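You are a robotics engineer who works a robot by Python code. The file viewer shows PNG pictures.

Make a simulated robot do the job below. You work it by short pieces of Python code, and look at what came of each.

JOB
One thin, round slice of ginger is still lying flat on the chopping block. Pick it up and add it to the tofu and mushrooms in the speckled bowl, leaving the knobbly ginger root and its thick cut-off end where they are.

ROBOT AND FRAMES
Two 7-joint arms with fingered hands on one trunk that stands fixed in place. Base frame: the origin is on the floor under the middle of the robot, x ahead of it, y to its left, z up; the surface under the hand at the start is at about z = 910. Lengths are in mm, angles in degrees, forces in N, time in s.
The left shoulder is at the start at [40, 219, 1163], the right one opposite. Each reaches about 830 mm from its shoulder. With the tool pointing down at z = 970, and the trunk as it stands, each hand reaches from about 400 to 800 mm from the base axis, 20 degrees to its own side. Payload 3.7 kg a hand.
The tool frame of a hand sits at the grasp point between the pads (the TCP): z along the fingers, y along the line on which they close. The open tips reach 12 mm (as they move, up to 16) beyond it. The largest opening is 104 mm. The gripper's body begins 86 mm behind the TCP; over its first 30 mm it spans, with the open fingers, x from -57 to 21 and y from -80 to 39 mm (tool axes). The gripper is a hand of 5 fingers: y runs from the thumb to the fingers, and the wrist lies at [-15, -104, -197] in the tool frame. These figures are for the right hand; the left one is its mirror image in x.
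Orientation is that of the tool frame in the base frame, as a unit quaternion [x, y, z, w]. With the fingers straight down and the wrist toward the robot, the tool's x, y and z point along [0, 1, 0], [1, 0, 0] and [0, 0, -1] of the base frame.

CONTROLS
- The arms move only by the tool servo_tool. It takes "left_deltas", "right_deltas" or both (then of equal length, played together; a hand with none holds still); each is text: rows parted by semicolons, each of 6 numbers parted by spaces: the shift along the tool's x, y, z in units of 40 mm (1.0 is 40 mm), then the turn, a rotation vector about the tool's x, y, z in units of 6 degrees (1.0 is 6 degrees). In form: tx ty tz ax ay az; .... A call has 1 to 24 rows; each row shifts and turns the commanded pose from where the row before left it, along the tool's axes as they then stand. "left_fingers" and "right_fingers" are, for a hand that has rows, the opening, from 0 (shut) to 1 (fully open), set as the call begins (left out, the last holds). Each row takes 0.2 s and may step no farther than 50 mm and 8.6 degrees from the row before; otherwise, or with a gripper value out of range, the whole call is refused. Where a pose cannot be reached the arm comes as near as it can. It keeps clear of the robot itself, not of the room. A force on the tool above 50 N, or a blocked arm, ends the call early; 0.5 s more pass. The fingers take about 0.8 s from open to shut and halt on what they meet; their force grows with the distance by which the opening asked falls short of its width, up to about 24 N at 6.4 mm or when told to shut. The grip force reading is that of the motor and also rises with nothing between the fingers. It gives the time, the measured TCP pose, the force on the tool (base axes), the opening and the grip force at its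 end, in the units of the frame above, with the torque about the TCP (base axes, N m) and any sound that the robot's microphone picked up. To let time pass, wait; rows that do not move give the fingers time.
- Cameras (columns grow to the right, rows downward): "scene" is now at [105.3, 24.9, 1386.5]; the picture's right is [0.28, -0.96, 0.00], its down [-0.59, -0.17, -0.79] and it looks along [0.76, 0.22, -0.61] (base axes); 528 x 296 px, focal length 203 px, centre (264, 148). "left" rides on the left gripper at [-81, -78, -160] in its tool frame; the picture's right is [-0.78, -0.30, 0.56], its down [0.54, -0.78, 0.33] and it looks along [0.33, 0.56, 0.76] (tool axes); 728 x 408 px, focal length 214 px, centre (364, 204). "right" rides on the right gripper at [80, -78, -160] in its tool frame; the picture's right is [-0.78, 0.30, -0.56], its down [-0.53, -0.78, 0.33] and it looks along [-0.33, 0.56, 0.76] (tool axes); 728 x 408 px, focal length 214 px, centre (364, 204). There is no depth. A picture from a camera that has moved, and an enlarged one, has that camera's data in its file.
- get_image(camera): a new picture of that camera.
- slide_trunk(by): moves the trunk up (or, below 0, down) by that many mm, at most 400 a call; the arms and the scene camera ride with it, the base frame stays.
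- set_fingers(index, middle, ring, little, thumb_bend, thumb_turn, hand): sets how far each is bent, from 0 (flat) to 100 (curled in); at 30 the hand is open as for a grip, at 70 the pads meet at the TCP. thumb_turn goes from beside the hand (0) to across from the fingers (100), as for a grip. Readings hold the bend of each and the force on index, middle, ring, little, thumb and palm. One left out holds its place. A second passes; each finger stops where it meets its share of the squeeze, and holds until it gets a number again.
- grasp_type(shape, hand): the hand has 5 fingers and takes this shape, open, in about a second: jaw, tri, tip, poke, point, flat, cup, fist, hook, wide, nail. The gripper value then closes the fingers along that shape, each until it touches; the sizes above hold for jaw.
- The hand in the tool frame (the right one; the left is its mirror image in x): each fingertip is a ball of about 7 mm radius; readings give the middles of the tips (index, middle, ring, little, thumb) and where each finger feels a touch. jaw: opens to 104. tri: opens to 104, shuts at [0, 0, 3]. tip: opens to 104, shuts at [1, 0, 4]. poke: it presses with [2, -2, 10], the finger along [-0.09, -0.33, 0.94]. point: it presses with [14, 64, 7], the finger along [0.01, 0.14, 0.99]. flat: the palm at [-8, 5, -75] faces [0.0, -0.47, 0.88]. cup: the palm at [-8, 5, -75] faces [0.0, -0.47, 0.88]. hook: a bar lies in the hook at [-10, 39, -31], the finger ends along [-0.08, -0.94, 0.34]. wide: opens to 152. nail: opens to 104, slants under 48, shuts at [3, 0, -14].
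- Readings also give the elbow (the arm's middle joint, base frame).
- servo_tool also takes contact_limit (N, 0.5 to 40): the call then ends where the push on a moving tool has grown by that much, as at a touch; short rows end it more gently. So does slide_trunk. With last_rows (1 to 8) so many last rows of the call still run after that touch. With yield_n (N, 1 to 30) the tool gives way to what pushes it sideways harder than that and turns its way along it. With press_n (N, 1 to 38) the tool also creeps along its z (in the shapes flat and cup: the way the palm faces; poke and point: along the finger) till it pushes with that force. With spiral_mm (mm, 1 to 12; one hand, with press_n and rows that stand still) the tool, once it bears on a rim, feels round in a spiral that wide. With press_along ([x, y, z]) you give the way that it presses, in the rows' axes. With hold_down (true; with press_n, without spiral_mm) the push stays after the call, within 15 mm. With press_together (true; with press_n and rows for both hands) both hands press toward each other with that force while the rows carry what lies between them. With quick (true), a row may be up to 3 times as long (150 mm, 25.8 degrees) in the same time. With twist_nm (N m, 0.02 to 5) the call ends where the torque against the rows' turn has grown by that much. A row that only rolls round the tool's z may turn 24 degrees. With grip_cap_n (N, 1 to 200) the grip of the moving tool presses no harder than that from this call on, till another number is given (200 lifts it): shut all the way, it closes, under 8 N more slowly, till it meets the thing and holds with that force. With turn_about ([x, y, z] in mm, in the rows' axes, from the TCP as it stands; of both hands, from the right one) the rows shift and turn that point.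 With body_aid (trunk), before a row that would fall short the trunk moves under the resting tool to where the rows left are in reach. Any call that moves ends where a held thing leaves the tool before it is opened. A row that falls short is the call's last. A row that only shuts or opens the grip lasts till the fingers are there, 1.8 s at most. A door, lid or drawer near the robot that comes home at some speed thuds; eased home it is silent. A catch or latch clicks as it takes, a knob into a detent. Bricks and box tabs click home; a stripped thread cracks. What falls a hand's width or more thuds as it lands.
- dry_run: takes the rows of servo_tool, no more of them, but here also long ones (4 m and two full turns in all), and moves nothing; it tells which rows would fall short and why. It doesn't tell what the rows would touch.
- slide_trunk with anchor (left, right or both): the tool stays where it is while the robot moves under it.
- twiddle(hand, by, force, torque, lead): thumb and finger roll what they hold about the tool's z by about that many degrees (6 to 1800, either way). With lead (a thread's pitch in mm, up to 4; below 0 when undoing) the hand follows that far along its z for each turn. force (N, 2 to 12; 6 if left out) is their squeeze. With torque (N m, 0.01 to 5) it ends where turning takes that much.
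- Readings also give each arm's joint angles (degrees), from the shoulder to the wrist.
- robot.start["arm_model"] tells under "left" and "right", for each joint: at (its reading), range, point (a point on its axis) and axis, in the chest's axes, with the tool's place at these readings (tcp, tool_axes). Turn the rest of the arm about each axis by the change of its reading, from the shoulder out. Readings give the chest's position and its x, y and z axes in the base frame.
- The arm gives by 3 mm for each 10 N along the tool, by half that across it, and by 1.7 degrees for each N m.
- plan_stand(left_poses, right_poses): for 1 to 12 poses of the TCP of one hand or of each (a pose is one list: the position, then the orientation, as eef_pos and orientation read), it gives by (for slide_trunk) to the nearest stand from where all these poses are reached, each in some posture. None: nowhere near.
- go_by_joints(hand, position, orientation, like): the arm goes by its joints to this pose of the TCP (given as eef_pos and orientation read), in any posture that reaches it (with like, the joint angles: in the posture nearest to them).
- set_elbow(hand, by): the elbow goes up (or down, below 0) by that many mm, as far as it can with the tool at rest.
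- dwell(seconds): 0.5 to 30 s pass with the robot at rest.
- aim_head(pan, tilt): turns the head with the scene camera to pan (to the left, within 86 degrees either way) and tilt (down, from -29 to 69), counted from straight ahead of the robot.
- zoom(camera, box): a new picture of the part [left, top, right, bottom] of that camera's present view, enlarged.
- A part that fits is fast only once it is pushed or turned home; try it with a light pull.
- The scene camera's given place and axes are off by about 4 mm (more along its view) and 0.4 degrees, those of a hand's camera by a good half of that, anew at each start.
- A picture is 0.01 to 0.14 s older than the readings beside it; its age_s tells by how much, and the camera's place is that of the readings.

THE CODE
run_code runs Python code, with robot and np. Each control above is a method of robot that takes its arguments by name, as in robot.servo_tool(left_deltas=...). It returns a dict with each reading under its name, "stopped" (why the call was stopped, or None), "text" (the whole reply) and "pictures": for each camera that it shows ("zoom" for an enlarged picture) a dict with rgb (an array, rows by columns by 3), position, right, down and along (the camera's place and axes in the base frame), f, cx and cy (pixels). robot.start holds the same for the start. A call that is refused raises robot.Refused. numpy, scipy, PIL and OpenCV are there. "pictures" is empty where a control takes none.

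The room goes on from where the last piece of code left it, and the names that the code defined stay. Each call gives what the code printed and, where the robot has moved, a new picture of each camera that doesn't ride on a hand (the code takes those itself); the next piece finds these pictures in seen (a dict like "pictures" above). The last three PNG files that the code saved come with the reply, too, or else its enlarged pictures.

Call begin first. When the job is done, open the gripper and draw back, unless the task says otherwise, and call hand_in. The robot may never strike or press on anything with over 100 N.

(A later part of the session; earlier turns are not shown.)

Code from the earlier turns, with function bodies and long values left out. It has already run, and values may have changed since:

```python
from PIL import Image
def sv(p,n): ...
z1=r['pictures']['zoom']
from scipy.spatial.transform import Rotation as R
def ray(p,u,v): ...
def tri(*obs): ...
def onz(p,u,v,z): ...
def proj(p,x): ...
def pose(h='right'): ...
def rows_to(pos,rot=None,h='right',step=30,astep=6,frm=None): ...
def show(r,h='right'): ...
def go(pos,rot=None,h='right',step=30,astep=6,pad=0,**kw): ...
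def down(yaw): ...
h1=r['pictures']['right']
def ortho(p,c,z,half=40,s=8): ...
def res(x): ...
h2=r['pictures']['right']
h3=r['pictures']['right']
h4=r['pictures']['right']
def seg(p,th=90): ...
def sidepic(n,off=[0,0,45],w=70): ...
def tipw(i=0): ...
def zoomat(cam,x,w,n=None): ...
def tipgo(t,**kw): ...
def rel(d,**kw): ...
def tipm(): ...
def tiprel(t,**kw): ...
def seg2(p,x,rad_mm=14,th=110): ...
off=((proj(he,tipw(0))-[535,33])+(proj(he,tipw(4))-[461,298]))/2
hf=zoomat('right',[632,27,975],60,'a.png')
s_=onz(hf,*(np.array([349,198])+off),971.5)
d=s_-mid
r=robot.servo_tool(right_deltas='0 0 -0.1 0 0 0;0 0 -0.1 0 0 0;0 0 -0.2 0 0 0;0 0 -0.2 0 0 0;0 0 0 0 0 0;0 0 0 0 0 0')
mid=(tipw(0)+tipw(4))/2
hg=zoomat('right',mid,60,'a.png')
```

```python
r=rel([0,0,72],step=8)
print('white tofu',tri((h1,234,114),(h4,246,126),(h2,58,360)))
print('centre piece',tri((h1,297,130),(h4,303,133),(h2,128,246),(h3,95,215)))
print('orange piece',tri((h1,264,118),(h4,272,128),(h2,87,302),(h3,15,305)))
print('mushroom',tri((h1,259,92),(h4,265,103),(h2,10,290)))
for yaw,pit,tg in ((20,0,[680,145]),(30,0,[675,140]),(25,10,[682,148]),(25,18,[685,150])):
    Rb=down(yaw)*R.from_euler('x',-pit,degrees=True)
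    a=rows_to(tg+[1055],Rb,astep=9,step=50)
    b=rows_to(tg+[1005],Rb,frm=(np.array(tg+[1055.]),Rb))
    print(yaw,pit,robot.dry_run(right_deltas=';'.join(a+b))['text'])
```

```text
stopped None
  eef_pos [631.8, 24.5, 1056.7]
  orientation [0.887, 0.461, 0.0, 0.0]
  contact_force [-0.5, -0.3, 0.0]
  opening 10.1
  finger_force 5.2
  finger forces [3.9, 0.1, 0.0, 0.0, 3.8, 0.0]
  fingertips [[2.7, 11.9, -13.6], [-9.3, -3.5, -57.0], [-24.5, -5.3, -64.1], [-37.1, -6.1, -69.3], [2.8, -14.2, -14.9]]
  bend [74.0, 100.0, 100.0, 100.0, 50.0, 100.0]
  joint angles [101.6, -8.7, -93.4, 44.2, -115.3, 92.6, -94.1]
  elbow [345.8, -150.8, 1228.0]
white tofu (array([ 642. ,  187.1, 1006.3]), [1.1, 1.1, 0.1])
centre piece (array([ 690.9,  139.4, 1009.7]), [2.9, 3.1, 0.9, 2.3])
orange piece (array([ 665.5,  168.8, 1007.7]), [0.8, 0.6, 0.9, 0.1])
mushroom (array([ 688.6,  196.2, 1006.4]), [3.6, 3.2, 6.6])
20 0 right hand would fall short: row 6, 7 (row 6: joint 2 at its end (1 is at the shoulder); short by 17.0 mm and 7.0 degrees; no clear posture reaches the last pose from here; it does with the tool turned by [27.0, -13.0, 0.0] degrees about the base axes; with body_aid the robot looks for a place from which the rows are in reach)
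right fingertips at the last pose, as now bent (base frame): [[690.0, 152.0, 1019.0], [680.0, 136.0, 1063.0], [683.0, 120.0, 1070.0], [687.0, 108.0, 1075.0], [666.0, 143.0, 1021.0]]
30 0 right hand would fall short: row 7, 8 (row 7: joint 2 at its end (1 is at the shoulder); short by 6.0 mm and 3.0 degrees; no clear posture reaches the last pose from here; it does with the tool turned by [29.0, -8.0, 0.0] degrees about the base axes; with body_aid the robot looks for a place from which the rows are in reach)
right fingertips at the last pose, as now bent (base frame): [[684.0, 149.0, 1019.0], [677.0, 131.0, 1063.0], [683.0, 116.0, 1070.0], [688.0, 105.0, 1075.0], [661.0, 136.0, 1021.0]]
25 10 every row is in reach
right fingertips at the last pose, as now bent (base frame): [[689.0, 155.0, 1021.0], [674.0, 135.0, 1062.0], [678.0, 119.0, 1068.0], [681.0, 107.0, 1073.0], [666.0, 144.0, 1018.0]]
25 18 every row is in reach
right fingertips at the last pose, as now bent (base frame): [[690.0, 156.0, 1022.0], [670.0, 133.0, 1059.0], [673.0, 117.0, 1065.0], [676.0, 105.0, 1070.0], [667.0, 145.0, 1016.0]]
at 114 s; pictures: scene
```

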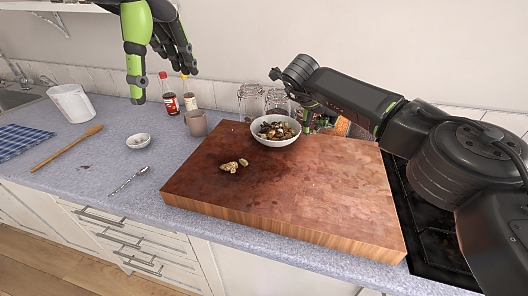

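```python
Rb=down(25)*R.from_euler('x',-12,degrees=True)
r=go([625,60,1060],Rb,step=10,astep=4)
r=go([684,150,1055],Rb,step=9,astep=4,pad=2)
mid=(tipw(0)+tipw(4))/2;print(mid)
hg=zoomat('right',mid+[0,0,-25],130,'a.png')
se=zoomat('scene',mid+[0,0,-25],45,'b.png')
```

```text
stopped None
  eef_pos [623.9, 60.5, 1060.5]
  orientation [0.536, 0.837, 0.088, 0.058]
  contact_force [0.3, -0.1, -0.4]
  opening 10.4
  finger_force 5.0
  finger forces [6.1, 0.0, 0.0, 0.1, 6.0, 0.0]
  fingertips [[3.3, 12.1, -14.1], [-9.3, -3.5, -57.0], [-24.5, -5.3, -64.1], [-37.1, -6.1, -69.3], [2.3, -14.0, -15.2]]
  bend [74.0, 100.0, 100.0, 100.0, 50.0, 100.0]
  joint angles [99.0, 12.5, -91.2, 76.0, -116.9, 56.2, -130.9]
  elbow [351.8, -266.4, 1215.7]
stopped None
  eef_pos [684.7, 150.1, 1056.2]
  orientation [0.533, 0.84, 0.089, 0.057]
  contact_force [0.4, -0.2, 0.6]
  opening 10.4
  finger_force 5.1
  finger forces [4.8, 0.0, 0.1, 0.0, 5.0, 0.0]
  fingertips [[4.0, 12.8, -13.9], [-9.3, -3.5, -57.0], [-24.5, -5.3, -64.1], [-37.1, -6.1, -69.3], [2.3, -14.0, -15.2]]
  bend [74.0, 100.0, 100.0, 100.0, 50.0, 100.0]
  joint angles [96.2, -14.3, -87.9, 31.3, -107.8, 49.9, -152.7]
  elbow [340.3, -120.2, 1198.6]
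[ 680.05661112  151.40993836 1070.29638256]
at 120 s; pictures: scene, a.png, b.png
```

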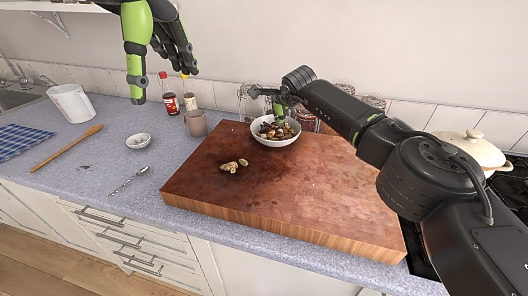

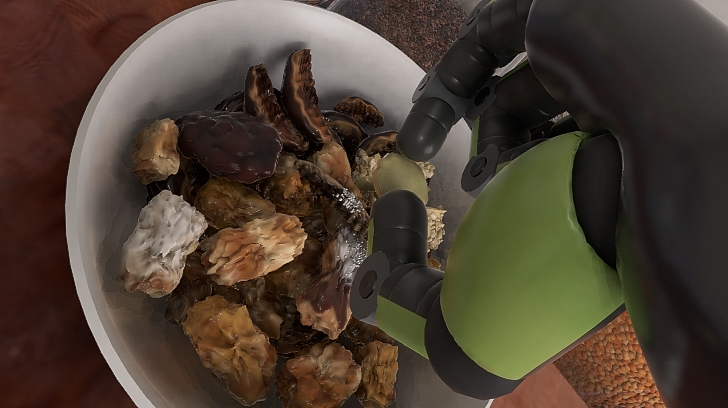

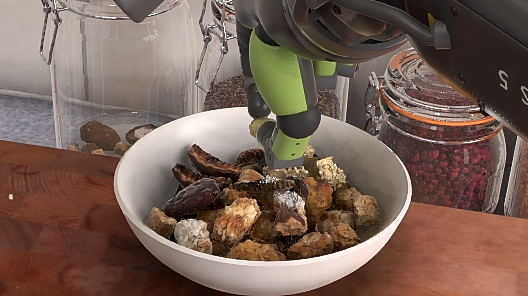

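```python
r=rel([2,1,-41],step=3,contact_limit=2.0)
mid=(tipw(0)+tipw(4))/2;print(mid)
hg=zoomat('right',mid+[0,0,-15],100,'a.png')
se=zoomat('scene',mid+[0,0,-10],35,'b.png')
```

```text
stopped None
  eef_pos [685.4, 151.2, 1014.0]
  orientation [0.533, 0.84, 0.088, 0.058]
  contact_force [-0.6, -0.4, -0.2]
  opening 10.4
  finger_force 5.1
  finger forces [4.8, 0.0, 0.0, 0.0, 4.8, 0.1]
  fingertips [[4.0, 12.8, -13.9], [-9.3, -3.5, -57.0], [-24.5, -5.3, -64.1], [-37.1, -6.1, -69.3], [2.3, -14.0, -15.2]]
  bend [74.0, 100.0, 100.0, 100.0, 50.0, 100.0]
  joint angles [92.3, -13.8, -90.4, 32.5, -110.2, 46.4, -150.2]
  elbow [345.3, -125.0, 1179.5]
[ 680.74835311  152.54996208 1028.08988231]
at 123 s; pictures: scene, a.png, b.png
```

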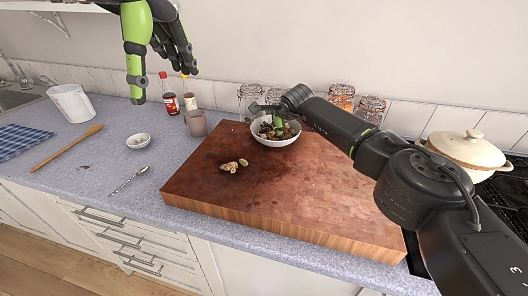

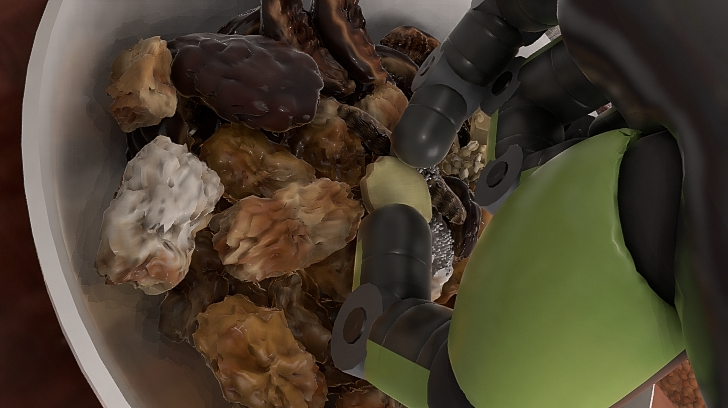

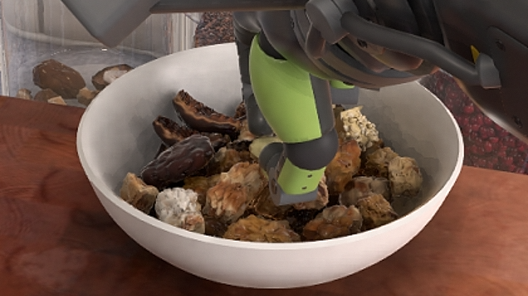

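```python
r=rel([0,0,-4],step=1,contact_limit=1.5)
r=robot.servo_tool(right_deltas=';'.join(['0 0 0 0 0 0']*6),right_fingers=0.27);show(r);print([l for l in r['text'].split('\n') if 'sound' in l or 'heard' in l])
mid=(tipw(0)+tipw(4))/2
hg=zoomat('right',mid+[0,0,-15],100,'a.png')
r=rel([0,0,50],step=8,pad=2)
hg=zoomat('right',[685,153,1005],100,'b.png')
se=zoomat('scene',[685,153,1015],35,'c.png')
```

```text
stopped None
  eef_pos [685.8, 151.0, 1011.1]
  orientation [0.533, 0.84, 0.088, 0.058]
  contact_force [-0.5, -0.1, 0.1]
  opening 10.2
  finger_force 4.9
  finger forces [4.1, 0.0, 0.0, 0.1, 4.4, 0.0]
  fingertips [[4.1, 10.9, -13.9], [-9.3, -3.5, -57.0], [-24.5, -5.3, -64.1], [-37.1, -6.1, -69.3], [2.3, -14.0, -15.2]]
  bend [74.0, 100.0, 100.0, 100.0, 50.0, 100.0]
  joint angles [91.9, -14.1, -90.5, 32.0, -110.3, 46.0, -150.3]
  elbow [343.1, -120.7, 1176.7]
stopped None
  eef_pos [685.9, 150.7, 1011.0]
  orientation [0.533, 0.84, 0.088, 0.058]
  contact_force [0.4, 0.9, -0.2]
  opening 27.7
  finger_force 0.0
  finger forces [0.1, 0.1, 0.0, 0.0, 0.0, 0.0]
  fingertips [[3.8, 21.7, -14.1], [-9.0, -4.0, -48.1], [-24.6, -6.6, -54.5], [-36.4, -7.6, -61.5], [2.1, -22.3, -14.4]]
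  bend [71.0, 93.0, 95.0, 96.0, 50.0, 100.0]
  joint angles [91.9, -14.0, -90.5, 32.1, -110.3, 46.0, -150.2]
  elbow [343.1, -120.7, 1176.7]
[]
stopped None
  eef_pos [685.9, 151.7, 1060.9]
  orientation [0.532, 0.84, 0.088, 0.058]
  contact_force [-0.9, 0.3, 0.3]
  opening 27.7
  finger_force 0.0
  finger forces [0.1, 0.1, 0.0, 0.1, 0.1, 0.0]
  fingertips [[3.8, 21.7, -14.1], [-9.0, -4.0, -48.1], [-24.6, -6.6, -54.5], [-36.4, -7.6, -61.5], [2.1, -22.3, -14.4]]
  bend [71.0, 93.0, 95.0, 96.0, 50.0, 100.0]
  joint angles [96.6, -15.9, -87.5, 27.9, -106.4, 49.8, -155.2]
  elbow [336.4, -112.5, 1202.3]
at 129 s; pictures: scene, a.png, b.png, c.png
```

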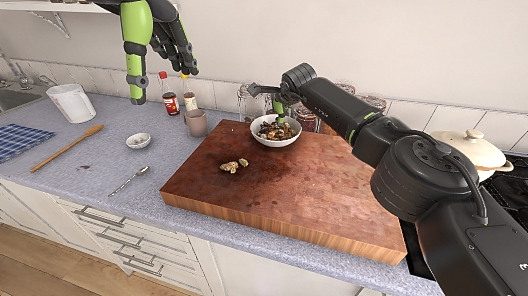

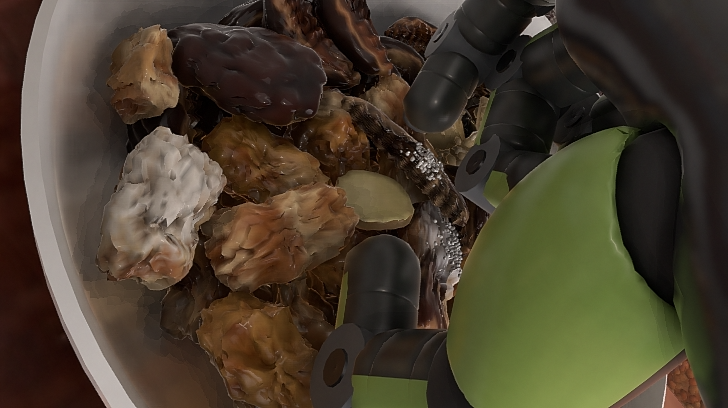

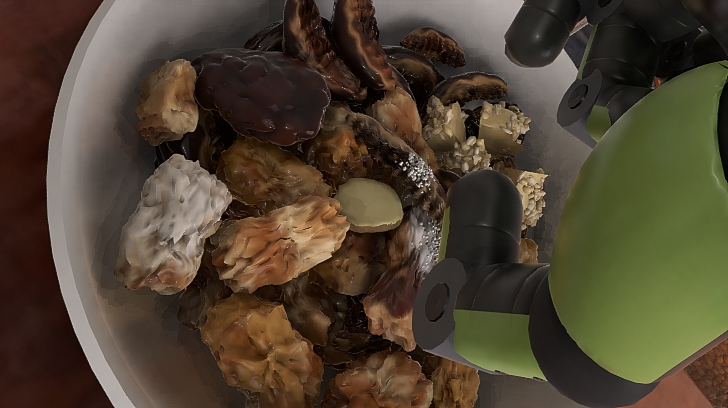

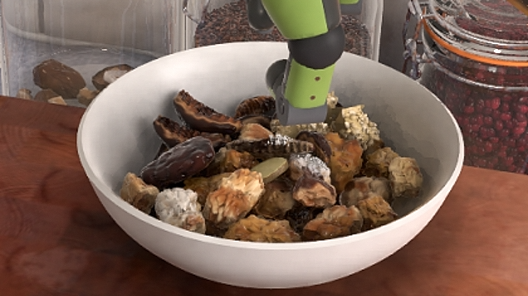

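```python
r=go([620,90,1120],Rb,step=20)
r=go([480,-120,1220],down(5),step=25,right_fingers=1.0)
r=robot.dwell(seconds=3)
zf=robot.zoom(camera='scene',box=[200,100,360,190])['pictures']['zoom']
Image.fromarray(np.vstack([z1['rgb'],zf['rgb']])).save('a.png')
se=zoomat('scene',[685,153,1010],35,'b.png')
zf2=robot.zoom(camera='scene',box=[100,100,220,168])['pictures']['zoom'];sv(zf2,'c.png')
```

```text
stopped None
  eef_pos [619.9, 89.6, 1119.8]
  orientation [0.534, 0.839, 0.088, 0.053]
  contact_force [0.1, 0.2, 0.4]
  opening 27.7
  finger_force 0.0
  finger forces [0.1, 0.0, 0.0, 0.0, 0.1, 0.0]
  fingertips [[3.8, 21.7, -14.1], [-9.0, -4.0, -48.1], [-24.6, -6.6, -54.5], [-36.4, -7.6, -61.5], [2.1, -22.3, -14.4]]
  bend [71.0, 93.0, 95.0, 96.0, 50.0, 100.0]
  joint angles [103.5, 6.7, -86.8, 68.7, -110.9, 61.1, -135.9]
  elbow [348.7, -235.3, 1240.2]
stopped None
  eef_pos [479.6, -120.8, 1220.0]
  orientation [0.677, 0.736, 0.002, -0.003]
  contact_force [-1.1, -0.6, 0.4]
  opening 97.8
  finger_force 0.0
  finger forces [0.0, 0.1, 0.1, 0.0, 0.1, 0.0]
  fingertips [[-0.1, 57.7, 2.0], [-9.0, -4.0, -48.1], [-24.6, -6.6, -54.5], [-36.4, -7.6, -61.5], [-0.5, -59.5, 0.9]]
  bend [30.0, 93.0, 95.0, 96.0, 35.0, 97.0]
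  joint angles [119.6, 36.9, -80.3, 99.5, -93.3, 93.3, -121.8]
  elbow [269.1, -394.8, 1297.0]
at 138 s; pictures: scene, a.png, b.png, c.png
```

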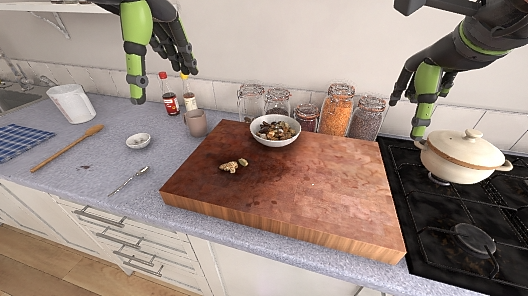

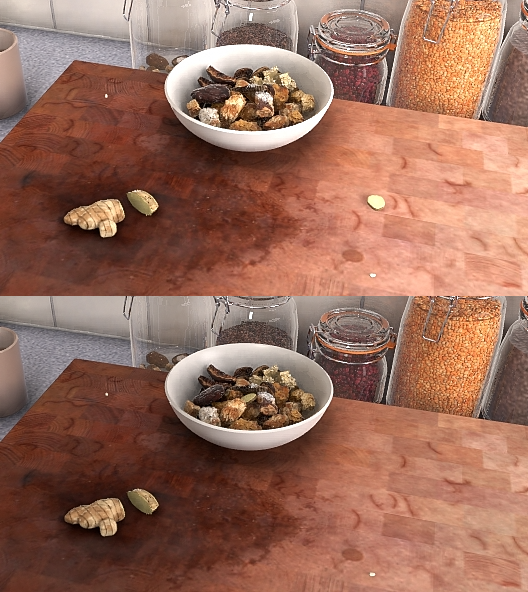

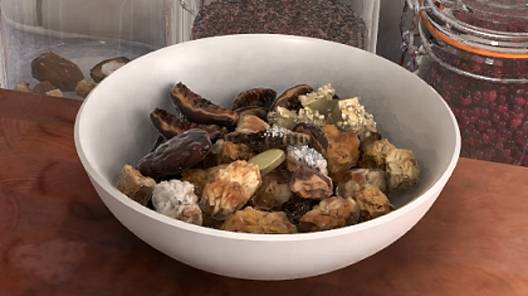

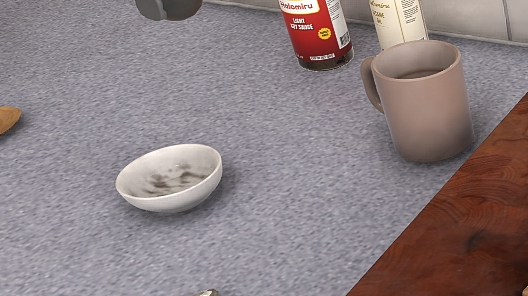

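Request:
hand_in()

```text
Handed in.
```

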